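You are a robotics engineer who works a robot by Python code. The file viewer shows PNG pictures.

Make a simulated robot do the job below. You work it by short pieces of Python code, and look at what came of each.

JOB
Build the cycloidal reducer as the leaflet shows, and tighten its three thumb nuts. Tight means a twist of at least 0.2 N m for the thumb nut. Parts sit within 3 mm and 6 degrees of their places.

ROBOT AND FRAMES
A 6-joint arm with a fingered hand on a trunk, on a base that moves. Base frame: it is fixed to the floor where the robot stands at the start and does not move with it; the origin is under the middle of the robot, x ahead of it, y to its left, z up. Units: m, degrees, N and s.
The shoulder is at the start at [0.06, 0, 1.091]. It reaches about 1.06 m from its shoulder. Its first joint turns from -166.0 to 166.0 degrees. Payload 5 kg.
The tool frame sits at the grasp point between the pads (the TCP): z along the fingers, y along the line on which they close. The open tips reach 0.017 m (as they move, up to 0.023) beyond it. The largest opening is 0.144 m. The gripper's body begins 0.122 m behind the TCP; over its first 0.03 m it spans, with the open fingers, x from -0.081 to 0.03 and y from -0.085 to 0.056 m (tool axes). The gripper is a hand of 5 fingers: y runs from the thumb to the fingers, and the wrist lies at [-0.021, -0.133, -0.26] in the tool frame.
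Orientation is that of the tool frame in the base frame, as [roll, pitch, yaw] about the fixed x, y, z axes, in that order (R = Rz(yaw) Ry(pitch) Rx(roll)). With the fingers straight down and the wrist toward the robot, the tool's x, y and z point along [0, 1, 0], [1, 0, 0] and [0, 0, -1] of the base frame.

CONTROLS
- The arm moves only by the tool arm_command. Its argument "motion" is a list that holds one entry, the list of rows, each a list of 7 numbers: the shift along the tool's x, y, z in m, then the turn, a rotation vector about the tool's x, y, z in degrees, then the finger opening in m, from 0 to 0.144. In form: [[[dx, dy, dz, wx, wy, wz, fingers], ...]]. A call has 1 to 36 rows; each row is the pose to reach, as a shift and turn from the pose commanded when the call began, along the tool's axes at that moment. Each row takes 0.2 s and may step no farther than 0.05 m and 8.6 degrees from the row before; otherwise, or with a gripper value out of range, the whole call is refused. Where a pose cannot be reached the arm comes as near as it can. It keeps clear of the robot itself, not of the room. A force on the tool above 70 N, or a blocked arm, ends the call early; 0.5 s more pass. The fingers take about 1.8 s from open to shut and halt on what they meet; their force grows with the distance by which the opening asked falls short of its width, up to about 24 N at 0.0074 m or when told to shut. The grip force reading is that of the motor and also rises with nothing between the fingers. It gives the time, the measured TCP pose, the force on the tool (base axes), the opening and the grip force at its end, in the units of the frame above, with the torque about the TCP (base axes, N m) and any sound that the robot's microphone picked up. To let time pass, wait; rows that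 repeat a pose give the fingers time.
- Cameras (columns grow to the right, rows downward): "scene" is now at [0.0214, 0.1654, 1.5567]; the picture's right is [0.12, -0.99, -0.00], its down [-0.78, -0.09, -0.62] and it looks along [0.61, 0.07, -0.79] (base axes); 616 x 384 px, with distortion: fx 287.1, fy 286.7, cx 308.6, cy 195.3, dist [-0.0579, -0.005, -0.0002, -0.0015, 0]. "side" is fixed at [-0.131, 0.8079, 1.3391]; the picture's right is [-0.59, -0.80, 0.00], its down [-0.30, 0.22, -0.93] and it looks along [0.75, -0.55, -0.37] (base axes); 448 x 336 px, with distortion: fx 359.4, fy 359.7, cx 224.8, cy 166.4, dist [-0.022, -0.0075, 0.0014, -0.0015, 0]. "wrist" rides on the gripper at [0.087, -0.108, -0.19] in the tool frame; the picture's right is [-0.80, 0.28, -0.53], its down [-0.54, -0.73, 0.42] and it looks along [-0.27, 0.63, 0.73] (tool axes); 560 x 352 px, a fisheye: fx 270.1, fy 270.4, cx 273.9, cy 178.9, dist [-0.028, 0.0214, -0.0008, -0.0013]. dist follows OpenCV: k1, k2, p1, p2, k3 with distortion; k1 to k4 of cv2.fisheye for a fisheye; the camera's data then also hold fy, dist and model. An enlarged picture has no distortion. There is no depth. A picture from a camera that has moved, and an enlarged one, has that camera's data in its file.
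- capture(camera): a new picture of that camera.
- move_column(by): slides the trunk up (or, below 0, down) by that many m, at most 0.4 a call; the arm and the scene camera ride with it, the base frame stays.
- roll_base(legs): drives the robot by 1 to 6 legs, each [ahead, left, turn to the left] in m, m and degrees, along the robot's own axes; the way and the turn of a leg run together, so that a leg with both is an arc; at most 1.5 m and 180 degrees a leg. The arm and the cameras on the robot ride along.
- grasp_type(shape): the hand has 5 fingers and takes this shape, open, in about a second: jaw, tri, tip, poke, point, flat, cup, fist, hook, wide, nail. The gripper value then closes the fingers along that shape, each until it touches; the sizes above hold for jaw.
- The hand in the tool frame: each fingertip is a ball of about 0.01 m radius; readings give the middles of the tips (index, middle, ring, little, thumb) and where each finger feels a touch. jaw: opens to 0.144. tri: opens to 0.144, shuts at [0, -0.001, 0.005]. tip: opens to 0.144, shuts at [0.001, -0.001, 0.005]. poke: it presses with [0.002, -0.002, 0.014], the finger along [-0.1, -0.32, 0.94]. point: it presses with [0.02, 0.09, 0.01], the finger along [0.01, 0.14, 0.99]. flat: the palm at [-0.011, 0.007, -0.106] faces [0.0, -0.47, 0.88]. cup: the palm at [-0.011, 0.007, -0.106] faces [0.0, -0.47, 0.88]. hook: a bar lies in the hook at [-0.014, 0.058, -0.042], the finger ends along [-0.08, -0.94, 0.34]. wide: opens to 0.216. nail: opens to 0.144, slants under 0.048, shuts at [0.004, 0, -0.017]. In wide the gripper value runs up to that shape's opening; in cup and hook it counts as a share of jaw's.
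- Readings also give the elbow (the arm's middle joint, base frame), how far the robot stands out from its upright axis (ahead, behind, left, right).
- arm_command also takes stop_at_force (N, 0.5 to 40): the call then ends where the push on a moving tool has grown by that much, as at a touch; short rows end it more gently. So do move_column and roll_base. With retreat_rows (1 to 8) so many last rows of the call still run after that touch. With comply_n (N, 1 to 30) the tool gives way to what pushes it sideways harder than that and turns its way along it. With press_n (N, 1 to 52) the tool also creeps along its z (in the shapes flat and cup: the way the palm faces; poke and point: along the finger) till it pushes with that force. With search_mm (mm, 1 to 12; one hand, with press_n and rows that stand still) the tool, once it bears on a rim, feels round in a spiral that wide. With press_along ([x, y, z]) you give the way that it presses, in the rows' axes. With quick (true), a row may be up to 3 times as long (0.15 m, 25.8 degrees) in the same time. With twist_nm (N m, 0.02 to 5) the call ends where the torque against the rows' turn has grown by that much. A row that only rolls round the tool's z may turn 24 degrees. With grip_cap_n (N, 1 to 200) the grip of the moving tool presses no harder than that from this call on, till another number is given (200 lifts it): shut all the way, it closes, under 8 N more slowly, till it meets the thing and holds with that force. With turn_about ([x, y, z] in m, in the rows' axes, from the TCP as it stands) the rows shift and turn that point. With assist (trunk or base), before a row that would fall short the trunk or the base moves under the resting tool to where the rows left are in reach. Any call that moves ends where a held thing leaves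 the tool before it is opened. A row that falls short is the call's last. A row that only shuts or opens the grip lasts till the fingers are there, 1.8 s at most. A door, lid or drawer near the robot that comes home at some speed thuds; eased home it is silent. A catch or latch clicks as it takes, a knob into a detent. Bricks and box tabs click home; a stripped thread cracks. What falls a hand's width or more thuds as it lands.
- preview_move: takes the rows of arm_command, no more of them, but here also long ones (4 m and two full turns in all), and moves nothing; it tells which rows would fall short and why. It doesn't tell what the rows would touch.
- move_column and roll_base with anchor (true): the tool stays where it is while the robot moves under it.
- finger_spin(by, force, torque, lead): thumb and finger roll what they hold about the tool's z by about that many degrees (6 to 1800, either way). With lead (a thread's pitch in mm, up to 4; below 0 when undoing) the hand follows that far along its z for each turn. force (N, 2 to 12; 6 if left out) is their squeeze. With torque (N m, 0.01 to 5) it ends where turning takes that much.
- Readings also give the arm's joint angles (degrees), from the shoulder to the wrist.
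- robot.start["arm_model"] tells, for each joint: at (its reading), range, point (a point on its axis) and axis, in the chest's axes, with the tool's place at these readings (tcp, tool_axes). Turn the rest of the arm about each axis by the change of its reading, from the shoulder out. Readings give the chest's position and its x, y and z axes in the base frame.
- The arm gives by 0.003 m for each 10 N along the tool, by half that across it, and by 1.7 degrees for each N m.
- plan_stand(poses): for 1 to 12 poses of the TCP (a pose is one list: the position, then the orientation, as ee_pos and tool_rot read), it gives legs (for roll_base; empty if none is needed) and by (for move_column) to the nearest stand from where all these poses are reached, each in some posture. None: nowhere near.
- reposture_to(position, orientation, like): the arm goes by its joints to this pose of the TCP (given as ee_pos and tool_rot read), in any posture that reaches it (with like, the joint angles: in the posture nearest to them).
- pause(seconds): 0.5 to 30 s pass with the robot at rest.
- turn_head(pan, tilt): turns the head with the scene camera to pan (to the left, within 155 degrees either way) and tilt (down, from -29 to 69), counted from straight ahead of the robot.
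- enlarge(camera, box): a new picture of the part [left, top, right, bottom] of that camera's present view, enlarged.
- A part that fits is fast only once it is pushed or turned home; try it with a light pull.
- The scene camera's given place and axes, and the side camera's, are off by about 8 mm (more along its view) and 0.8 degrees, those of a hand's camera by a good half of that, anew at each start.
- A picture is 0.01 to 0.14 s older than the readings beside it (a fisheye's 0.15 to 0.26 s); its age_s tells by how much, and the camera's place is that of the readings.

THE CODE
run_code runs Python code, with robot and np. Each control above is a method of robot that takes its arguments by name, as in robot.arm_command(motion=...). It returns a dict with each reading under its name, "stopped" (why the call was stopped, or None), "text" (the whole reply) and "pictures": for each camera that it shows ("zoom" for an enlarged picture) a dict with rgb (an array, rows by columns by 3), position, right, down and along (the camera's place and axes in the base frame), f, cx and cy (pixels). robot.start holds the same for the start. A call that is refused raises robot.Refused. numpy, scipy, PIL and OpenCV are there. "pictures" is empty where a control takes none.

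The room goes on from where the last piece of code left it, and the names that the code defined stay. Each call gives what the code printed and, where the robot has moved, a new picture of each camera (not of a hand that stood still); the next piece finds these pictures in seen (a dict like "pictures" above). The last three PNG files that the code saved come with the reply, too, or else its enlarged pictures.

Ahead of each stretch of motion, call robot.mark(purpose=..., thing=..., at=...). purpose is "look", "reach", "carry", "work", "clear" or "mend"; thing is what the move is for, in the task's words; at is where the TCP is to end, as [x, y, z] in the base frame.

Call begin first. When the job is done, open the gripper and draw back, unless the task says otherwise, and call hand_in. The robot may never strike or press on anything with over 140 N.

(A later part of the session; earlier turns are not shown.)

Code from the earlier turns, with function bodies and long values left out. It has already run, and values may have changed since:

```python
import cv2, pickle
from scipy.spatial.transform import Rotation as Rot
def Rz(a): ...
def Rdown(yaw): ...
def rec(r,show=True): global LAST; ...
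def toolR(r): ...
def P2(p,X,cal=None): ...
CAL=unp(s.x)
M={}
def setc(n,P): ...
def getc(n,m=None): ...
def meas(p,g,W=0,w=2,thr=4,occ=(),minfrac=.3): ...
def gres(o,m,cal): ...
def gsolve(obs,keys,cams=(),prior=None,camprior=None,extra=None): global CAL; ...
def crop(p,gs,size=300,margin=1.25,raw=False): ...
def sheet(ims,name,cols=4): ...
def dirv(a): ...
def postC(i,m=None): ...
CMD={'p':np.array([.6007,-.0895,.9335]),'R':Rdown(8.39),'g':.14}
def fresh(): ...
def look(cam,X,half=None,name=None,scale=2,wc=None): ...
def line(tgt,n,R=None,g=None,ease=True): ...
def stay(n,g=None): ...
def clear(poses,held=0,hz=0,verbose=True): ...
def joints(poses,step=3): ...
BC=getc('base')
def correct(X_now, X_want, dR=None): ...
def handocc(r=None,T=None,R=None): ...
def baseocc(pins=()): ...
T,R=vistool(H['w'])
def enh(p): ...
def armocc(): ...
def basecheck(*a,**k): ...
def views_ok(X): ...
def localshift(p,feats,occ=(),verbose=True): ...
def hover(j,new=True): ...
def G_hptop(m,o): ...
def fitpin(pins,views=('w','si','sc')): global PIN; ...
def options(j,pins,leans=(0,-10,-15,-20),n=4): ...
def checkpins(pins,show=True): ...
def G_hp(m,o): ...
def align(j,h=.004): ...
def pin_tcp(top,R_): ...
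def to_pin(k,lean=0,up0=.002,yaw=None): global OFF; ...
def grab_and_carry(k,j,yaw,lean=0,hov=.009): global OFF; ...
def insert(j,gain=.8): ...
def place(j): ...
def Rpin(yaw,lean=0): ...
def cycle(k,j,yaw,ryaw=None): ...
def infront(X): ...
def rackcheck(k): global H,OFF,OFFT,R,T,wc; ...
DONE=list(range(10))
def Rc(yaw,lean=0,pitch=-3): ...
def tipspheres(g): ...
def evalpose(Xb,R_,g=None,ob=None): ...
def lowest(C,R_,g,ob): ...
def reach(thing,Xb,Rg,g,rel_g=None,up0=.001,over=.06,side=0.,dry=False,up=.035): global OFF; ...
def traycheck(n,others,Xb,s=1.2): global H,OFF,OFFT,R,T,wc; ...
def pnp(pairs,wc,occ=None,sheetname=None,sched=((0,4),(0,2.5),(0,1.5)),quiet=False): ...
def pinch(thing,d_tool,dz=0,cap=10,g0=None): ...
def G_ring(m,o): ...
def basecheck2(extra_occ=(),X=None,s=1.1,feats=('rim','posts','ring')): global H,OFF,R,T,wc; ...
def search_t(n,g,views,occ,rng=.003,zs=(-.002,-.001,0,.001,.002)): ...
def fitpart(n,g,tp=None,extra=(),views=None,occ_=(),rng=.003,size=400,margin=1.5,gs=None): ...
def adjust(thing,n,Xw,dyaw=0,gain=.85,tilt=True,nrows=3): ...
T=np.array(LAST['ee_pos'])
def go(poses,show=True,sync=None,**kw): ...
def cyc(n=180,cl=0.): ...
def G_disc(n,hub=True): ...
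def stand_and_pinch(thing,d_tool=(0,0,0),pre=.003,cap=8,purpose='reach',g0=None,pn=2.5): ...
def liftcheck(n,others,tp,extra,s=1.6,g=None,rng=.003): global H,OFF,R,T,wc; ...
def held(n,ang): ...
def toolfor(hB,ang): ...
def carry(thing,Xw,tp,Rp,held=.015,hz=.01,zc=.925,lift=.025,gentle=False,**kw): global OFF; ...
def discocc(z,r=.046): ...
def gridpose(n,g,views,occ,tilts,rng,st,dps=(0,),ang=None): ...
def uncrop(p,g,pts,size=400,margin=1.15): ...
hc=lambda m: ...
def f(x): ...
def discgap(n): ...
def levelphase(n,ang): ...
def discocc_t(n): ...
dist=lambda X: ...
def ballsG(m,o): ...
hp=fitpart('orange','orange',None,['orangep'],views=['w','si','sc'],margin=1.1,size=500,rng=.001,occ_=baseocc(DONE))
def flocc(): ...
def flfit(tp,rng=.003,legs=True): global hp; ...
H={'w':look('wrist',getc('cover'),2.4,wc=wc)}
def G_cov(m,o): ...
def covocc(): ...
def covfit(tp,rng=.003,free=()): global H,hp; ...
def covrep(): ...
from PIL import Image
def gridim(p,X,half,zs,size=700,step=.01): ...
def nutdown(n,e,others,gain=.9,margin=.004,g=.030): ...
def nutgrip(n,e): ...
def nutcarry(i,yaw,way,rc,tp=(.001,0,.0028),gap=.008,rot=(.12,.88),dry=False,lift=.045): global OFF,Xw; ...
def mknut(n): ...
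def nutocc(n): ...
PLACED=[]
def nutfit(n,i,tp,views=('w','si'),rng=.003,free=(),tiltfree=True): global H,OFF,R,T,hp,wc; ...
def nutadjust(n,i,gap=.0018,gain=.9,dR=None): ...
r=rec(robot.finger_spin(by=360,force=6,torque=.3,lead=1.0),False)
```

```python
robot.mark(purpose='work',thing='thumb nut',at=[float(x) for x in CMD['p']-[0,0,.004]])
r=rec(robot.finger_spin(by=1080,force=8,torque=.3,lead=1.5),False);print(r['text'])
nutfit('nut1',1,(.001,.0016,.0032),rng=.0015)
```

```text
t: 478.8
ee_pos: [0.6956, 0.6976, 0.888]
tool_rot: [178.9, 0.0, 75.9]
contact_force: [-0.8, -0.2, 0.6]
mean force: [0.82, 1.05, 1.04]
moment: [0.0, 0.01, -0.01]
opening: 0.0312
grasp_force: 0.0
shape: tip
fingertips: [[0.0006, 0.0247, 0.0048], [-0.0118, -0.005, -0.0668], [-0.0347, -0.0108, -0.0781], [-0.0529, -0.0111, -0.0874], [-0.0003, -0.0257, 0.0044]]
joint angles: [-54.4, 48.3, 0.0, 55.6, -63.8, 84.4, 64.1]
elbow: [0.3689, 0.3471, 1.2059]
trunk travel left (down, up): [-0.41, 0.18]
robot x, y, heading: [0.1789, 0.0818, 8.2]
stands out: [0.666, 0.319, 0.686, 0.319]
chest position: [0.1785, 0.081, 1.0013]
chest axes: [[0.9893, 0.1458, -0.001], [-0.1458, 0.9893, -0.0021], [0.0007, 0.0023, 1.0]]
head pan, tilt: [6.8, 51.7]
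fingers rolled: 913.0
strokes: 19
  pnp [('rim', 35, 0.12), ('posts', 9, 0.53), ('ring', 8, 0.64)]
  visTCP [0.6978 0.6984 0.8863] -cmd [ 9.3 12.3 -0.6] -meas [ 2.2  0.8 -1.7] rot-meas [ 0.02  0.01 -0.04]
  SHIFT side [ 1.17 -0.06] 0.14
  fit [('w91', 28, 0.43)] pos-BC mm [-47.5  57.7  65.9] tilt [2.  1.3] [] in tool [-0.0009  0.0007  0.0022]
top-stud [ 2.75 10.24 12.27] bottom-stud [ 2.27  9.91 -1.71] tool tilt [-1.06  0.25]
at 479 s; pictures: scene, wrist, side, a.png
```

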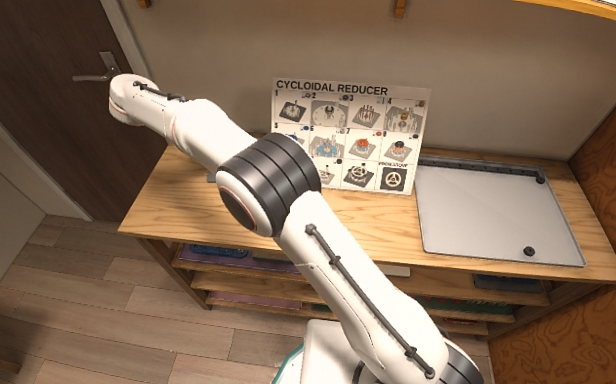

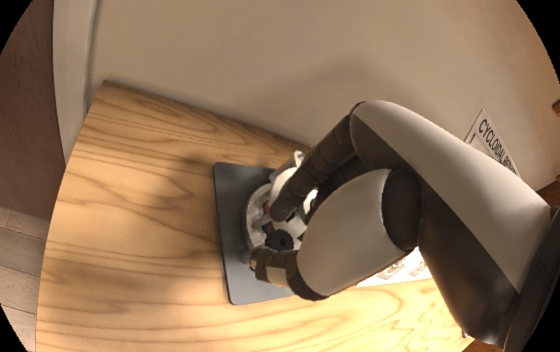

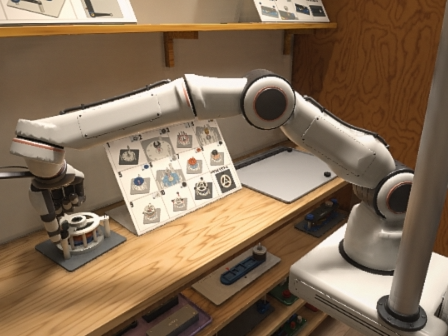

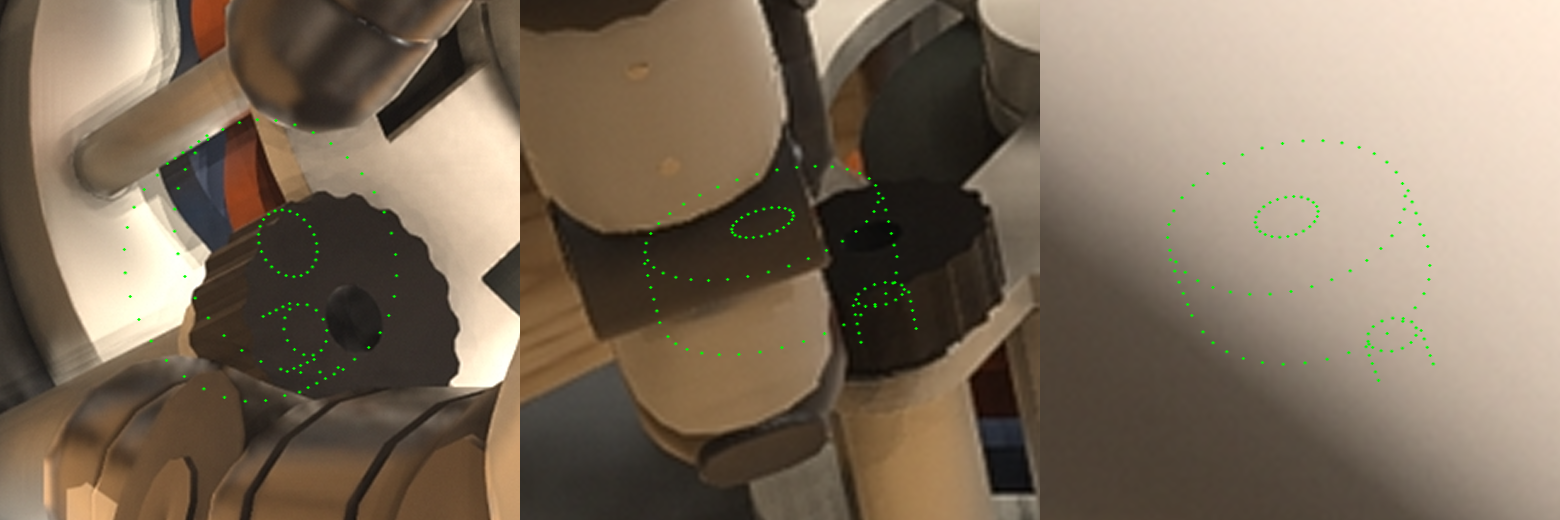

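```python
print({k:v for k,v in r.items() if k not in('text','pictures','fingertips','chest axes')})
setc('nut1',postC(1)+[0,0,.0193]);M['nut1tx']=M['nut1ty']=0
nutfit('nut1',1,None,rng=.001)
z=look('side',BC+[0,0,.03],1.4)
sheet([crop(z,['rim','posts','cov'],800,1.15),crop(H['base'],['rim','posts','cov'],800,1.15)],'b.png',2)
```

```text
{'stopped': None, 't': 478.8, 'ee_pos': [0.6956, 0.6976, 0.888], 'tool_rot': [178.9, 0.0, 75.9], 'contact_force': [-0.8, -0.2, 0.6], 'mean force': [0.82, 1.05, 1.04], 'moment': [0.0, 0.01, -0.01], 'opening': 0.0312, 'grasp_force': 0.0, 'shape': 'tip', 'joint angles': [-54.4, 48.3, 0.0, 55.6, -63.8, 84.4, 64.1], 'elbow': [0.3689, 0.3471, 1.2059], 'trunk travel left (down, up)': [-0.41, 0.18], 'robot x, y, heading': [0.1789, 0.0818, 8.2], 'stands out': [0.666, 0.319, 0.686, 0.319], 'chest position': [0.1785, 0.081, 1.0013], 'head pan, tilt': [6.8, 51.7], 'fingers rolled': 913.0, 'strokes': 19}
  pnp [('rim', 35, 0.08), ('posts', 8, 0.54), ('ring', 11, 0.66)]
  visTCP [0.698  0.6983 0.886 ] -cmd [ 9.5 12.2 -0.9] -meas [ 2.4  0.7 -2. ] rot-meas [ 0.   -0.01 -0.06]
  SHIFT side [ 1.19 -0.07] 0.12
  fit [('w92', 24, 0.66), ('side', 35, 0.3)] pos-BC mm [-51.1  47.3  61.4] tilt [0.9 1.4] [] in tool [-0.0118 -0.0004  0.0064]
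top-stud [-0.78 -0.15  7.84] bottom-stud [-1.01 -0.5  -6.16] tool tilt [-1.07  0.26]
at 479 s; pictures: a.png, b.png
```

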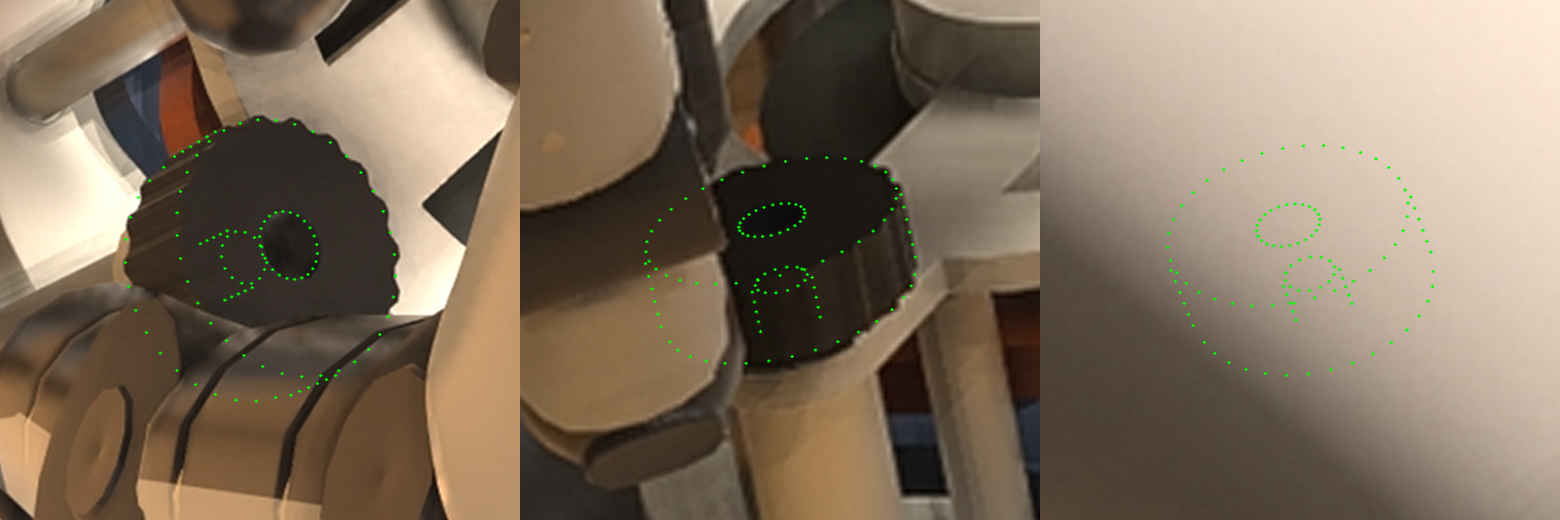

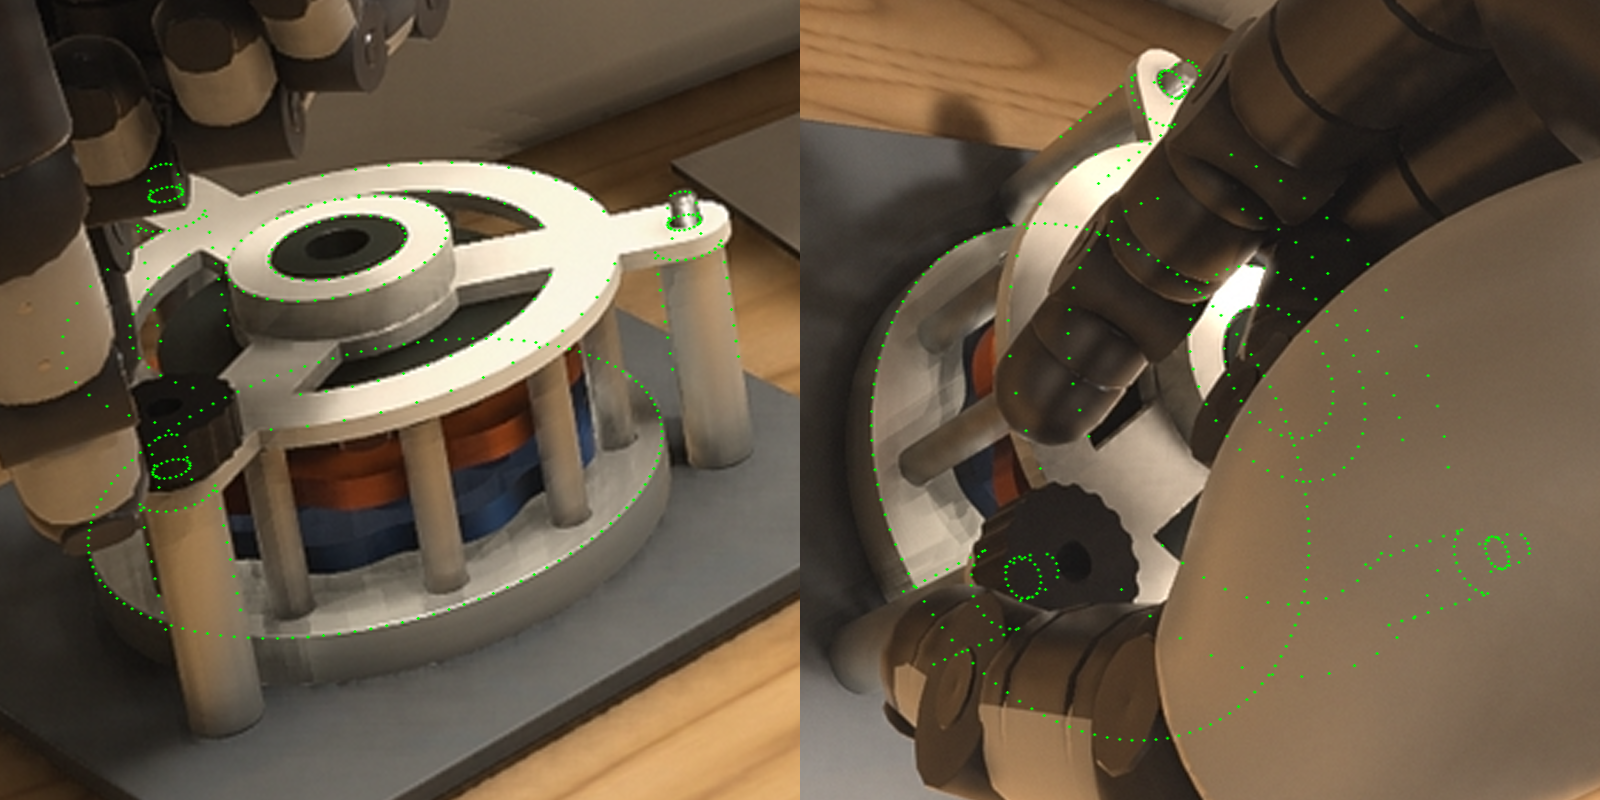

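```python
z=look('side',BC+[0,0,.03],1.4);z['occ']=armocc();o=handocc(T=T,R=R)+nutocc('nut1')
sv=dict(M)
stack=covocc()+flocc()+discocc(.028)+discocc(.012)
for w in(3,2,1.5):
    obs=[x for x in[meas(z,'rim',0,w,2.5,o+stack+baseocc(DONE),.1),meas(z,'posts',0,w,2.5,o+stack,.1)] if x is not None]
    sd=gsolve(obs,['basex','basey','pop'],prior={'basex':(sv['basex'],.002),'basey':(sv['basey'],.002),'pop':(sv['pop'],2)})
print([(k,round((M[k]-sv[k])*(1e3 if k!='pop' else 1),2)) for k in('basex','basey','pop')],[len(x['e']) for x in obs])
M.update(sv)
for w in(3,2,1.5):
    obs=[meas(z,'cov',0,w,2.5,o,.1)]
    sd=gsolve(obs,['coverx','covery','cvp'],prior={})
print((getc('cover')-BC)*1e3,M['cvp'])
M.update(sv)
```

```text
[('basex', 0.02), ('basey', -0.51), ('pop', 0.35)] [59, 26]
[ 0.3008 -0.3064 57.4   ] 137.0573785342785
at 479 s; pictures: 1207_zoom.png
```

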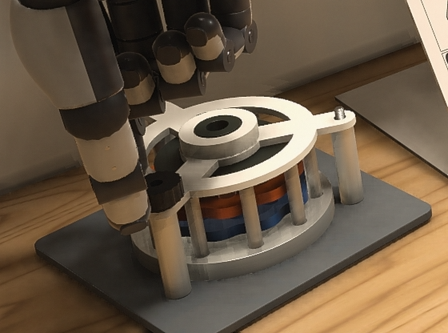

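```python
CMD['R']=toolR(LAST);CMD['p']=np.array(LAST['ee_pos'])-[.003,-.002,0];CMD['g']=.031;OFF=T-CMD['p']
N=getc('nut1').copy();Rt=Rdown(62);AIM=np.array([.0005,-.0003,.005])
pc=np.r_[(N-Rt@AIM)[:2],T[2]+.001]-OFF
rv=Rot.from_matrix(CMD['R'].T@Rt).as_rotvec();poses=[]
fr=[.03,.11,.215,.32,.425,.53,.635,.74,.845,.94,1,1];cs=[.45,.9,1,1,1,1,1,1,1,1,1,1];dz=[0,0,0,0,0,0,0,.0005,.002,.004,.006,.006]
for f,c,z in zip(fr,cs,dz): poses.append((CMD['p']+(pc-CMD['p'])*c-[0,0,z],CMD['R']@Rot.from_rotvec(rv*f).as_matrix(),.032))
clear(poses);Q=joints(poses)
robot.mark(purpose='mend',thing='thumb nut',at=[float(x) for x in poses[-1][0]])
r=go(poses[:8],stop_at_force=5)
nutfit('nut1',1,None,rng=.001)
```

```text
clear leaflet 0.101 (row 2, sphere 0) wall 0.104 right 0.985
J6 min 34, J4 59..81, max step [ 2.  4.  6. 12.  8. 18.] err 0.0 end [-41.  35.  79.   6.  36. -33.]
 [0.6932, 0.6863, 0.8875] [179.9, 0.8, 132.3] F [0.5, 0.3, -0.2] M [-0.03, -0.01, -0.04] open 0.0333 0.0 meas-cmd [ 3.2 -1.9 -1. ] None None
  pnp [('rim', 48, 0.11), ('posts', 17, 0.86), ('ring', 11, 0.76)]
  visTCP [0.6955 0.6863 0.8869] -cmd [ 5.5 -1.9 -1.6] -meas [ 2.3  0.  -0.6] rot-meas [-0.02 -0.01 -0.08]
  SHIFT side [ 1.1 -0.1] 0.12
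  fit [('w93', 49, 0.27), ('side', 60, 0.6)] pos-BC mm [-51.   46.3  61.4] tilt [-1.8 -0.8] [] in tool [ 0.0002 -0.0007  0.0073]
top-stud [-0.72 -1.12  7.83] bottom-stud [-0.29 -0.94 -6.16] tool tilt [-0.62  0.54]
at 481 s; pictures: scene, wrist, side, a.png
```

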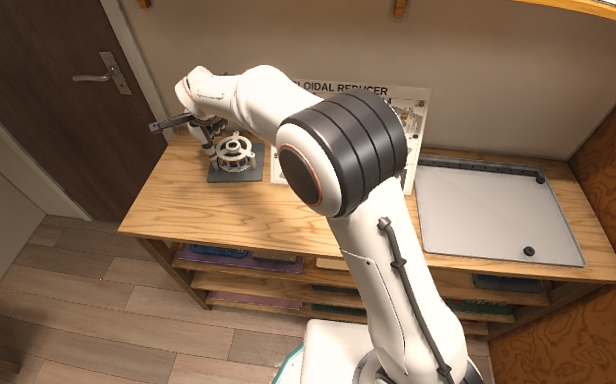

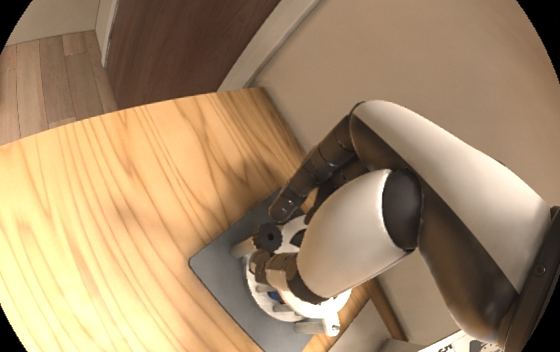

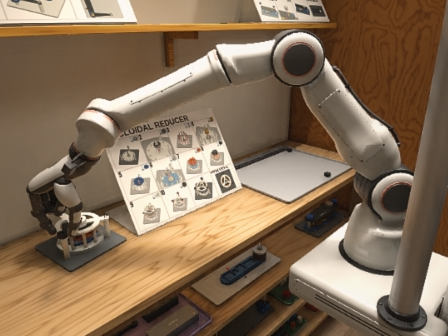

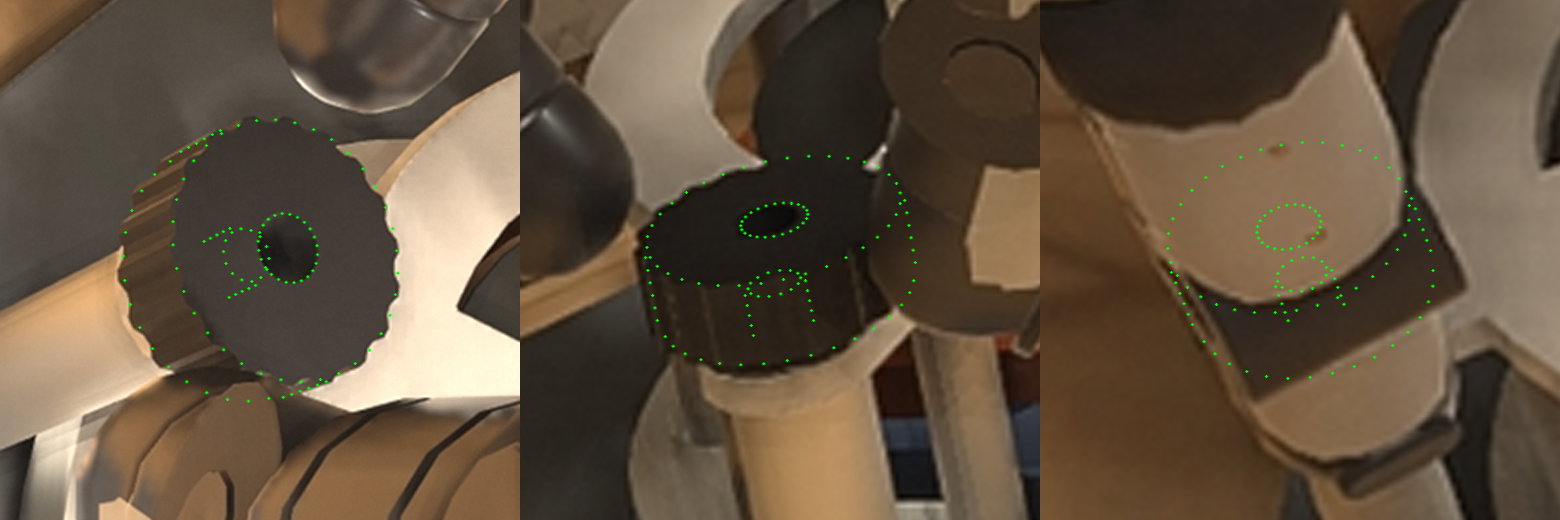

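```python
BC0=BC.copy();POP0=M['pop']
def rebase(occ_=(),cams=('side','scene')):
    global BC
    fresh();o=handocc(T=T,R=R)+sum([nutocc(k) for k in PLACED],[])+list(occ_);stack=covocc()+flocc()+discocc(.028)+discocc(.012)
    zs=[look(c,BC+[0,0,.03],1.4) for c in cams]
    for z in zs: z['occ']=armocc()
    for w in(3,2,1.5):
        obs=[x for z in zs for x in[meas(z,'rim',0,w,2.5,o+stack+baseocc(DONE),.1),meas(z,'posts',0,w,2.5,o+stack,.1)] if x is not None and len(x['e'])]
        sd=gsolve(obs,['basex','basey','pop'],prior={'basex':(M['basex'],.003),'basey':(M['basey'],.003),'pop':(M['pop'],3)})
    BC=getc('base').copy();BC[2]=BC0[2]
    print('base moved',np.round((BC-BC0)*1e3,2),round(M['pop']-POP0,2),[(len(x['e']),round(float(np.median(np.abs(gres(x,M,CAL)))),2)) for x in obs])
    M['coverx'],M['covery']=BC[:2];M['cvp']=136.65+M['pop']-POP0
    for w in(3,2,1.5):
        obs=[x for x in(meas(z,'cov',0,w,2.5,o,.1) for z in zs) if x is not None and len(x['e'])]
        sd=gsolve(obs,['coverx','covery','coverz','cvp'],prior={'coverz':(M['coverz'],.001)})
    print('cover',np.round((getc('cover')-BC)*1e3,2),round(M['cvp']-136.65,2))
    sheet([crop(z,['rim','posts','cov'],700,1.15) for z in zs],'b.png',2)
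print(getc('base'),BC)
rebase(nutocc('nut1'))
nutfit('nut1',1,None,rng=.001)
```

```text
[0.7458 0.6396 0.8182] [0.7458 0.6396 0.8182]
base moved [-0.06 -0.5   0.  ] 0.36 [(66, 0.17), (27, 0.11), (32, 0.18)]
cover [ 0.34  0.17 57.43] 0.32
  pnp [('rim', 49, 0.15), ('posts', 18, 0.3), ('ring', 7, 1.12)]
  visTCP [0.6948 0.6861 0.888 ] -cmd [ 4.9 -2.1 -0.5] -meas [ 1.6 -0.2  0.5] rot-meas [-0.01 -0.   -0.07]
  fit [('w94', 54, 0.4), ('side', 67, 0.41)] pos-BC mm [-50.7  46.7  61.4] tilt [-0.6 -1.1] [] in tool [-0.0003 -0.0001  0.0085]
top-stud [-0.17 -0.43  7.76] bottom-stud [-0.03 -0.17 -6.24] tool tilt [-0.61  0.54]
at 481 s; pictures: b.png, a.png
```

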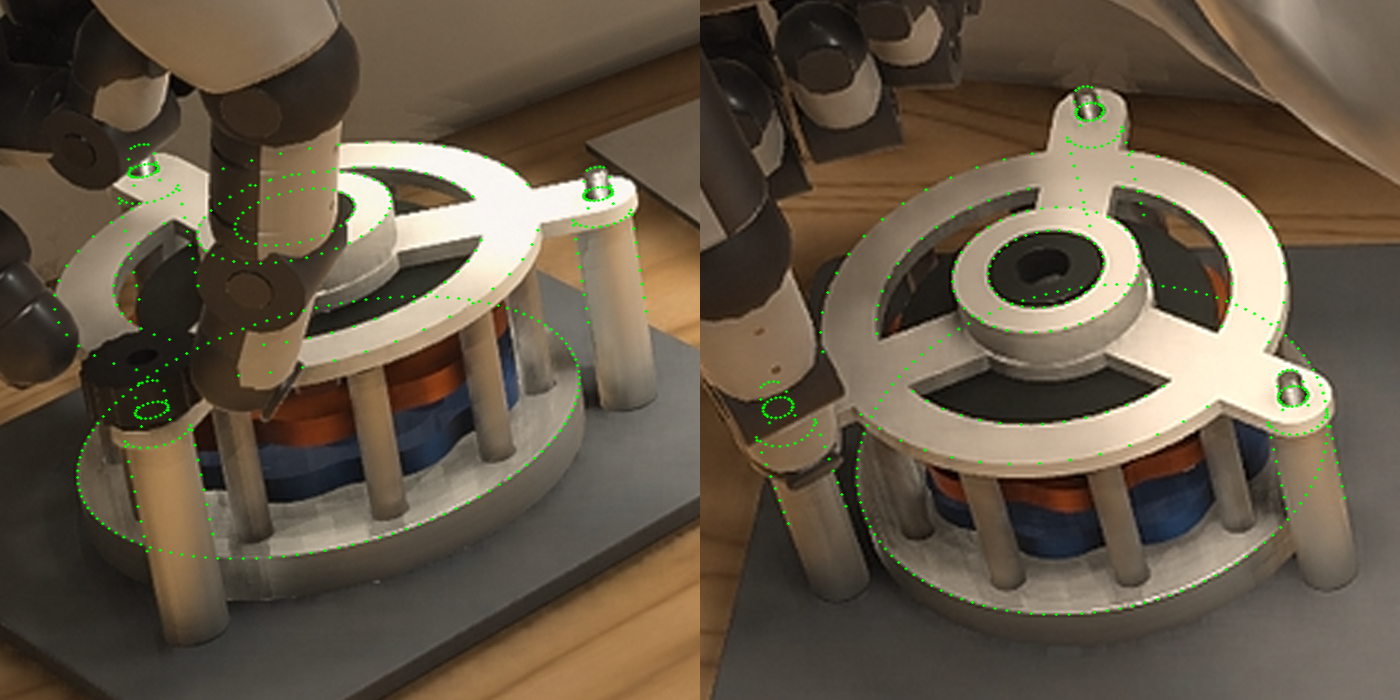

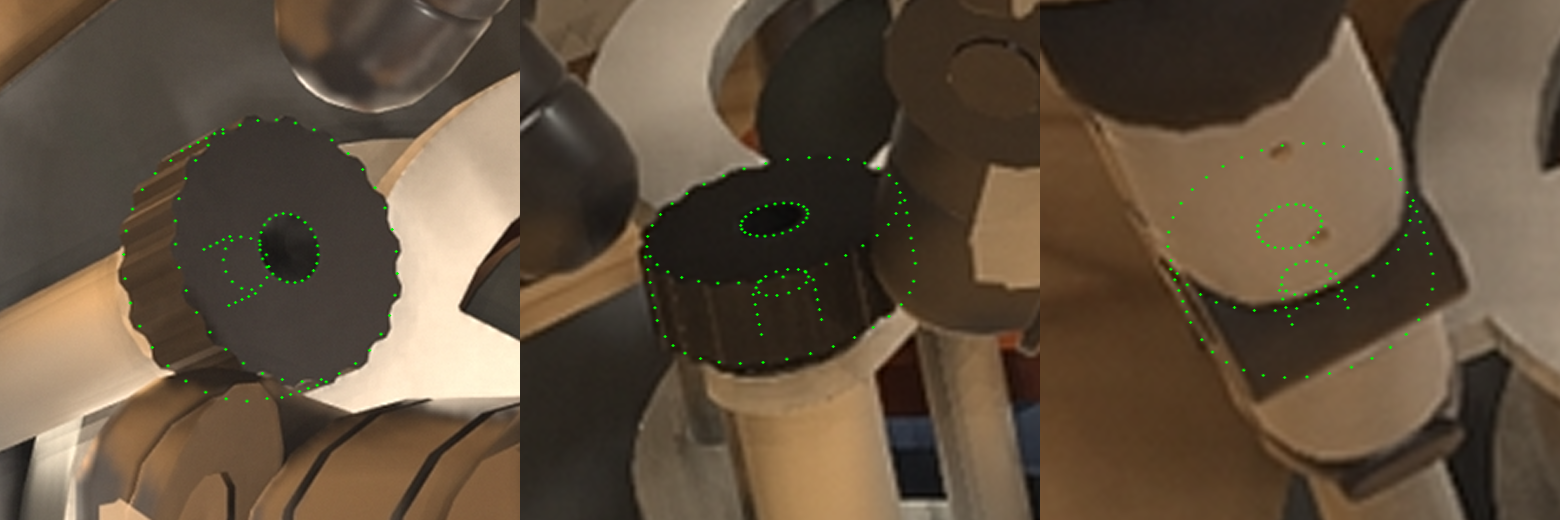

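```python
Rt=Rdown(62);N=getc('nut1');pc=np.r_[(N-Rt@AIM)[:2]-[.0005,.0003],N[2]+.0008]-OFF
poses=line(pc,4,Rt,.032)+[(pc,Rt,.032)]
robot.mark(purpose='reach',thing='thumb nut',at=[float(x) for x in pc])
r=go(poses,stop_at_force=5)
r=go(stay(2,0.),grip_cap_n=200);print(r['fingertips'][0],r['fingertips'][4],r.get('mean force'))
nutfit('nut1',1,None,rng=.001)
```

```text
[0.6933, 0.686, 0.8798] [-180.0, 0.3, 152.0] F [-0.3, -0.5, 0.5] M [0.0, 0.0, -0.01] open 0.0333 0.1 meas-cmd [ 3.  -1.6 -1. ] None None
 [0.6918, 0.6872, 0.8789] [179.9, 0.0, 151.8] F [-1.4, -1.5, 0.0] M [-0.03, -0.01, 0.02] open 0.0186 23.7 meas-cmd [ 1.5 -0.4 -1.9] [[0.0002, 0.0111, 0.0057], None, None, None, [-0.0007, -0.0139, 0.004]] None
[0.0022, 0.0174, 0.0062] [-0.001, -0.0214, 0.0045] [-0.3, -0.58, 0.21]
  pnp [('rim', 45, 0.15), ('posts', 15, 0.28), ('ring', 8, 1.33)]
  visTCP [0.6959 0.6861 0.8795] -cmd [ 5.7 -1.5 -1.3] -meas [ 4.1 -1.1  0.6] rot-meas [-0.02 -0.02  0.01]
  fit [('w95', 36, 0.47), ('side', 61, 0.2)] pos-BC mm [-50.4  47.3  61.1] tilt [ 0.1 -0.1] [] in tool [ 0.0006 -0.0001  0.0002]
top-stud [0.18 0.12 7.55] bottom-stud [ 0.15  0.16 -6.45] tool tilt [-0.06 -0.07]
at 484 s; pictures: scene, wrist, side, a.png
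```

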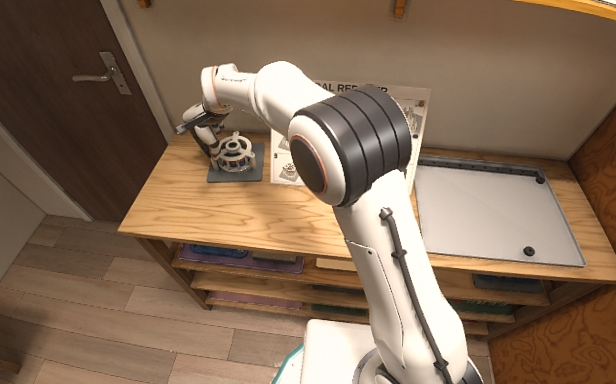

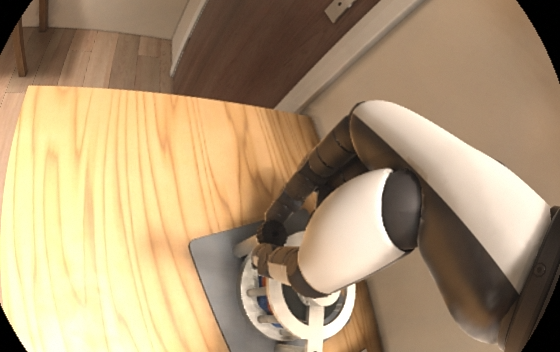

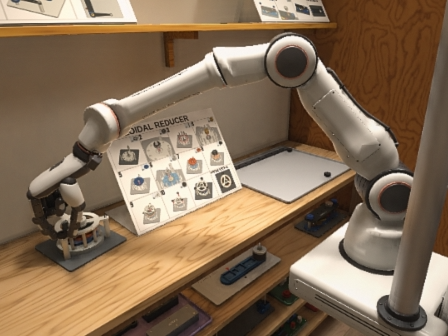

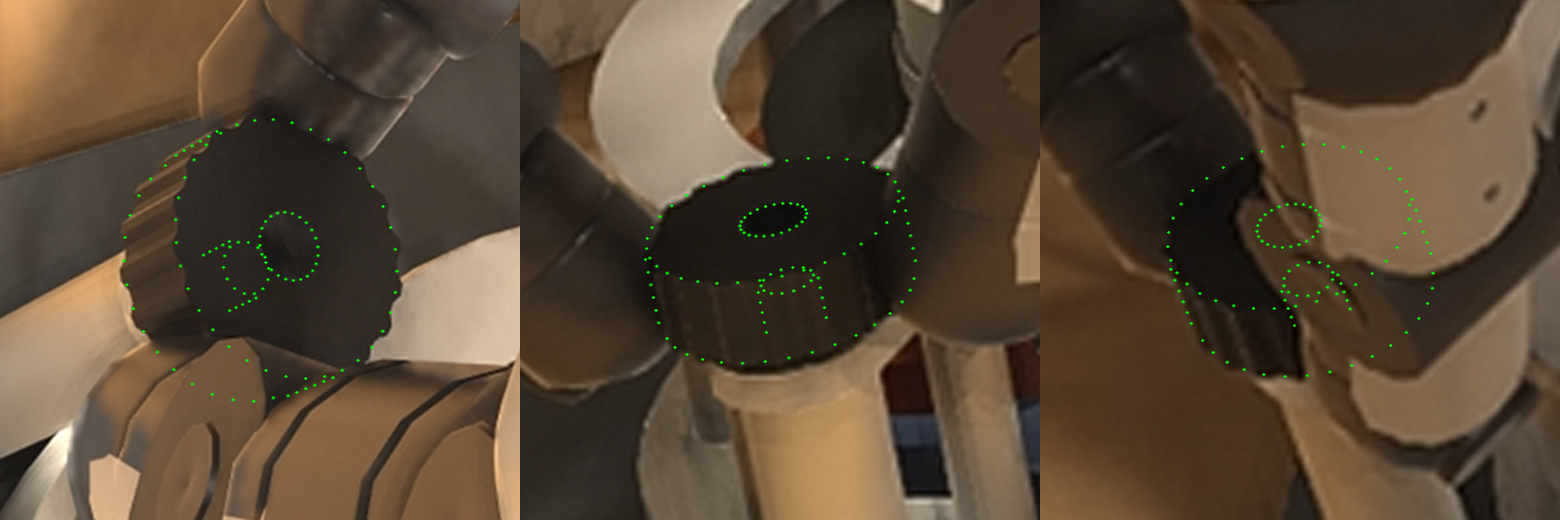

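```python
def twist(deg,step=3,nm=.3,axis=None,still=2):
    X=(CMD['p']+OFF+CMD['R']@np.array([.0005,-.0002,0])) if axis is None else axis;poses=[]
    for a in np.arange(step,deg+1e-6,step):
        p2,R2=correct(X,X,Rz(-a));poses.append((p2,R2,0.))
    robot.mark(purpose='work',thing='thumb nut',at=[float(x) for x in p2])
    r=go(poses+[poses[-1]]*still,twist_nm=nm);print(r['stopped'],r['fingertips'][0],r['fingertips'][4],r.get('mean force'));return r
Hb=dict(H);yaw_b=LAST['tool_rot'][2]
r=twist(21)
nutfit('nut1',1,None,rng=.001)
```

```text
[0.6946, 0.6862, 0.8802] [179.8, 0.0, 131.2] F [-1.8, -0.3, -0.2] M [0.0, -0.03, 0.14] open 0.0194 24.2 meas-cmd [ 4.4 -1.2 -0.6] [[0.0025, 0.0108, 0.0048], None, None, None, [-0.0018, -0.0142, 0.0039]] None
None [0.0023, 0.0166, 0.0053] [-0.0021, -0.0219, 0.0039] [-2.54, -0.38, 0.16]
  pnp [('rim', 46, 0.09), ('posts', 18, 0.17), ('ring', 10, 0.44)]
  visTCP [0.6963 0.6863 0.879 ] -cmd [ 6.  -1.1 -1.7] -meas [ 1.7  0.1 -1.2] rot-meas [0.02 0.02 0.  ]
  fit [('w96', 43, 0.42), ('side', 57, 0.3)] pos-BC mm [-50.4  47.   61. ] tilt [-0.9 -0.4] [] in tool [ 0.0004 -0.0008 -0.0002]
top-stud [ 0.19 -0.19  7.45] bottom-stud [ 0.41 -0.09 -6.55] tool tilt [-0.13 -0.15]
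at 486 s; pictures: scene, wrist, side, a.png
```

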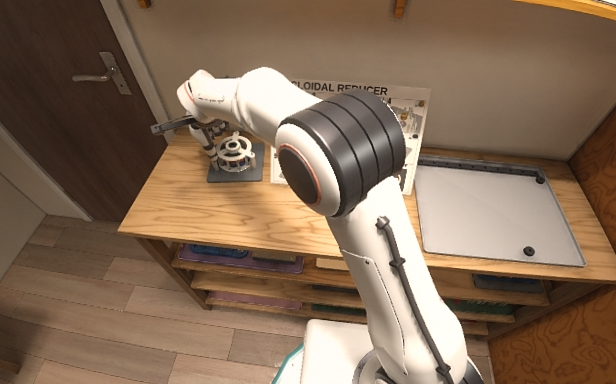

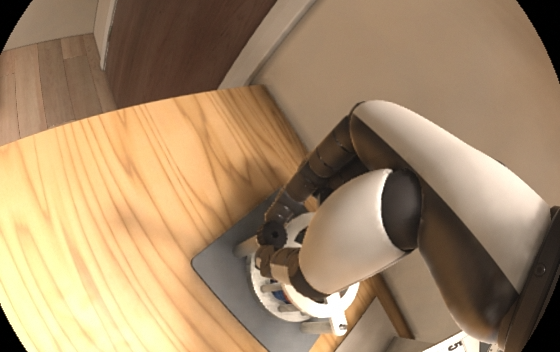

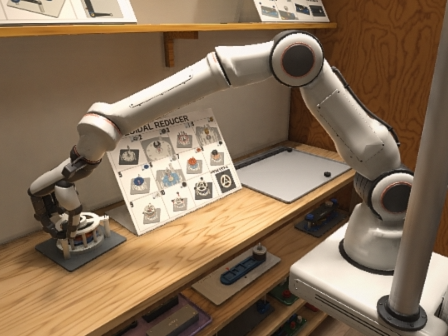

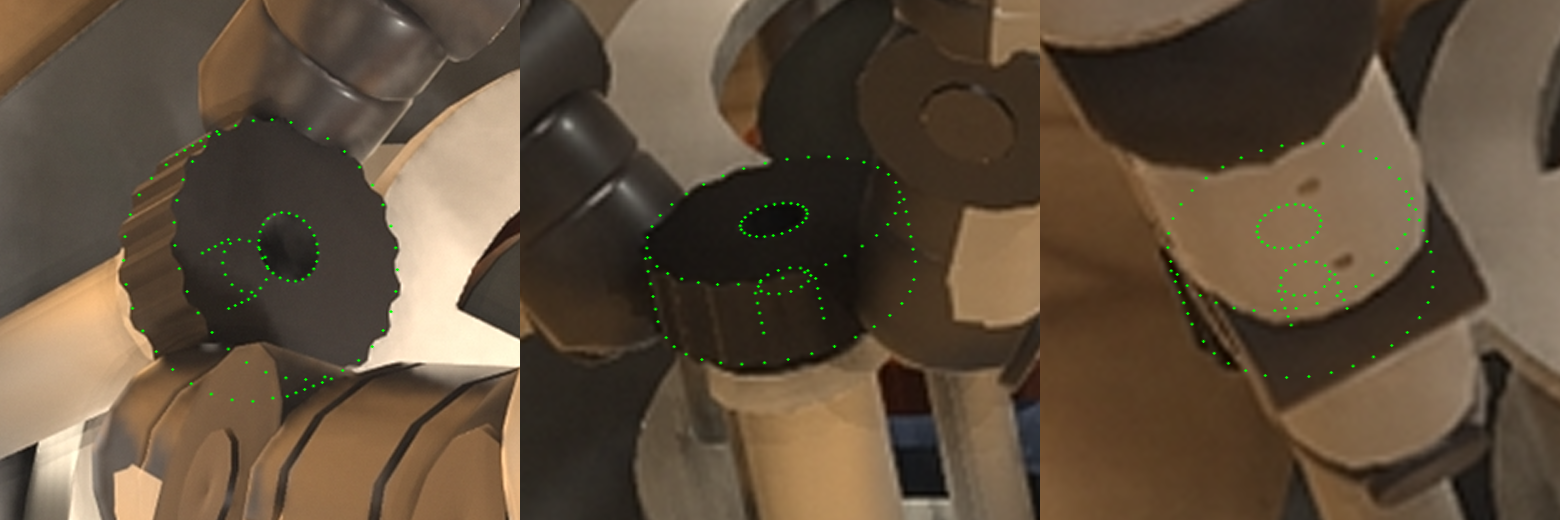

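```python
def knurl(p,n,ret=False):
    # phase of the teeth on the top outline, in base-frame degrees
    from scipy.ndimage import map_coordinates
    C=getc(n);an=np.arange(0,360,1.);im=p['rgb'].astype(float).mean(2)
    rr=np.linspace(.0108,.0142,18);X=np.array([[C+dirv(a)*r_ for r_ in rr] for a in an]).reshape(-1,3);uv=P2(p,X)
    return map_coordinates(im,[uv[:,1],uv[:,0]],order=1).reshape(len(an),len(rr))
K=[knurl(Hb['w'],'nut1'),knurl(H['w'],'nut1')]
r=twist(9)
nutfit('nut1',1,None,rng=.001);K.append(knurl(H['w'],'nut1'))
im=np.vstack([cv2.resize(np.clip((k.T/255)**.5*255,0,255).astype(np.uint8),(1440,110),interpolation=cv2.INTER_CUBIC) for k in K])
for a in range(0,360,20): cv2.putText(im,str(a),(a*4,10),0,.4,255,1)
Image.fromarray(im).save('b.png')
```

```text
[0.6944, 0.6863, 0.8803] [-179.9, -0.1, 122.5] F [-0.2, -1.7, -0.4] M [0.01, -0.01, 0.22] open 0.0183 23.9 meas-cmd [ 4.2 -1.  -0.5] [[0.0019, 0.0113, 0.0052], None, None, None, [-0.002, -0.0139, 0.0041]] None
None [0.0031, 0.0176, 0.0044] [-0.0036, -0.0222, 0.004] [-0.64, -0.89, 0.31]
  pnp [('rim', 42, 0.06), ('posts', 19, 0.23)]
  visTCP [0.6964 0.686  0.8792] -cmd [ 6.3 -1.3 -1.6] -meas [ 2.  -0.3 -1.1] rot-meas [-0.01 -0.    0.01]
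  fit [('w97', 49, 0.31), ('side', 54, 0.38)] pos-BC mm [-50.3  46.8  60.9] tilt [0.6 0.4] [] in tool [ 0.0004 -0.0008  0.0001]
top-stud [ 0.32 -0.31  7.33] bottom-stud [ 0.17 -0.39 -6.67] tool tilt [ 0.14 -0.02]
at 487 s; pictures: scene, wrist, side, a.png, b.png
```

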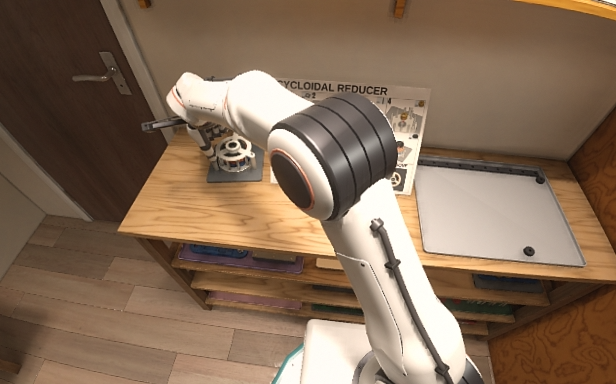

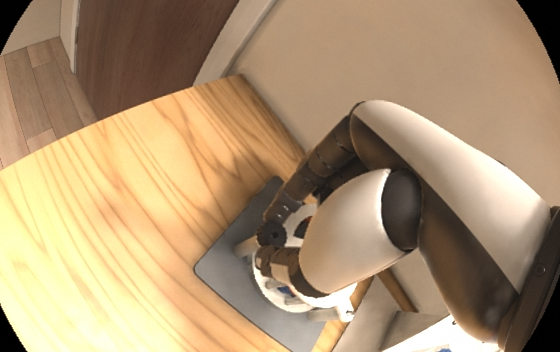

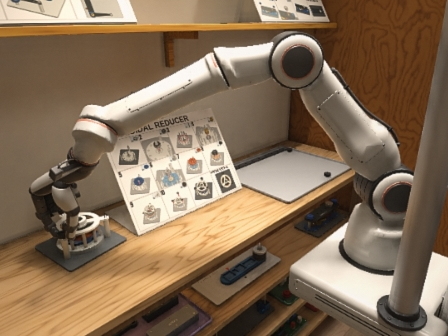

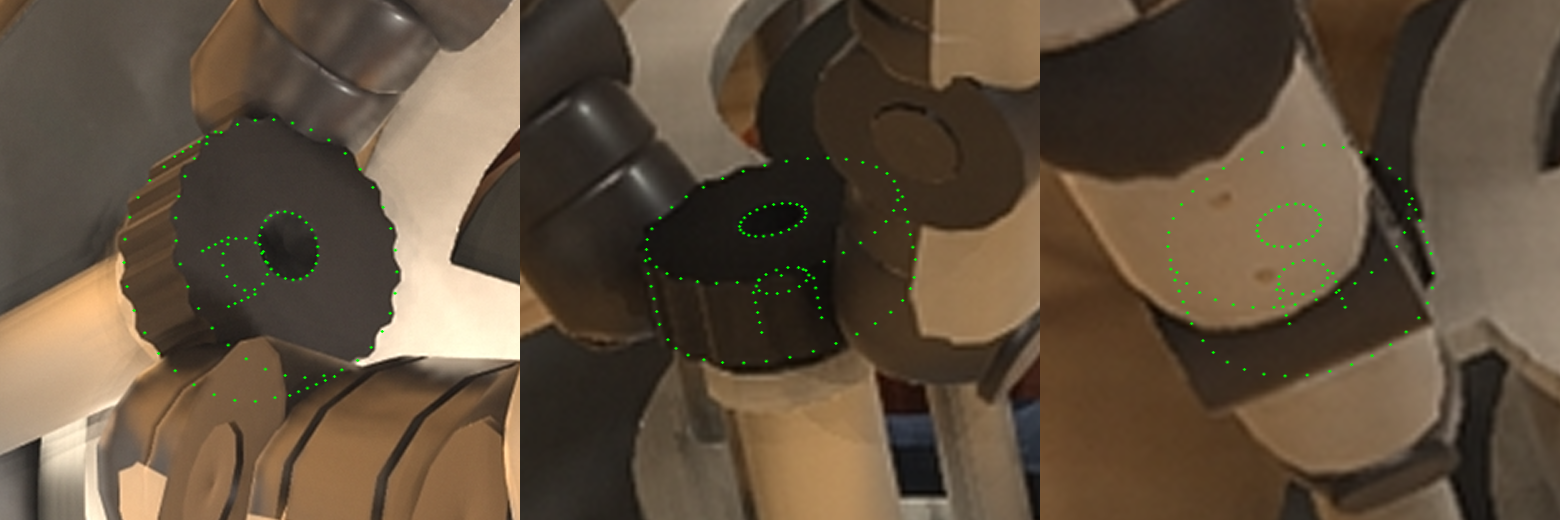

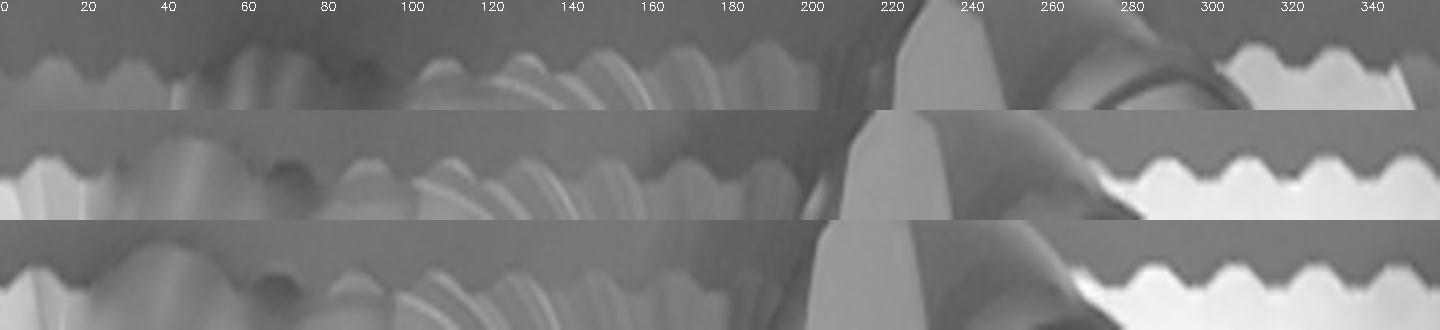

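```python
def kphase(k,ranges):
    k=k[:,7:12].mean(1);an=np.arange(360.);out=[]
    for a,b in ranges:
        s=k[a:b]-np.polyval(np.polyfit(an[a:b],k[a:b],1),an[a:b]);z=(s*np.exp(1j*np.radians(18*an[a:b]))).sum();out.append(round(np.degrees(np.angle(z))/18%20,1))
    return out
def kshow():
    im=np.vstack([cv2.resize(np.clip((k.T/255)**.5*255,0,255).astype(np.uint8),(1440,90),interpolation=cv2.INTER_CUBIC) for k in K])
    for a in range(0,360,20): cv2.putText(im,str(a),(a*4,10),0,.4,255,1)
    Image.fromarray(im).save('b.png')
r=twist(9,nm=.12)
nutfit('nut1',1,None,rng=.001);K.append(knurl(H['w'],'nut1'));kshow()
print([kphase(k,[(300,340),(100,160)]) for k in K])
```

```text
[0.6941, 0.6859, 0.8807] [180.0, 0.2, 113.7] F [0.1, -1.7, 0.0] M [0.02, -0.01, 0.29] open 0.018 24.0 meas-cmd [ 4.  -1.4 -0.1] [[0.0023, 0.0119, 0.0057], None, None, None, [0.0009, -0.0136, 0.0033]] None
None [0.0035, 0.0185, 0.0066] [-0.001, -0.022, 0.0043] [1.2, -1.05, -0.1]
  pnp [('rim', 27, 0.07), ('posts', 11, 0.13)]
  visTCP [0.6959 0.6858 0.8795] -cmd [ 5.8 -1.4 -1.3] -meas [ 1.8 -0.1 -1.2] rot-meas [-0.    0.01 -0.01]
  fit [('w98', 42, 0.33), ('side', 41, 0.3)] pos-BC mm [-50.8  47.   61.5] tilt [-2.9  1.1] [] in tool [ 0.0006 -0.0007 -0.0001]
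top-stud [-0.19 -0.14  7.86] bottom-stud [ 0.52 -0.4  -6.11] tool tilt [-0.07  0.19]
[[np.float64(13.1), np.float64(10.9)], [np.float64(11.1), np.float64(12.7)], [np.float64(8.6), np.float64(10.0)], [np.float64(0.4), np.float64(2.9)]]
at 488 s; pictures: scene, wrist, side, a.png, b.png
```

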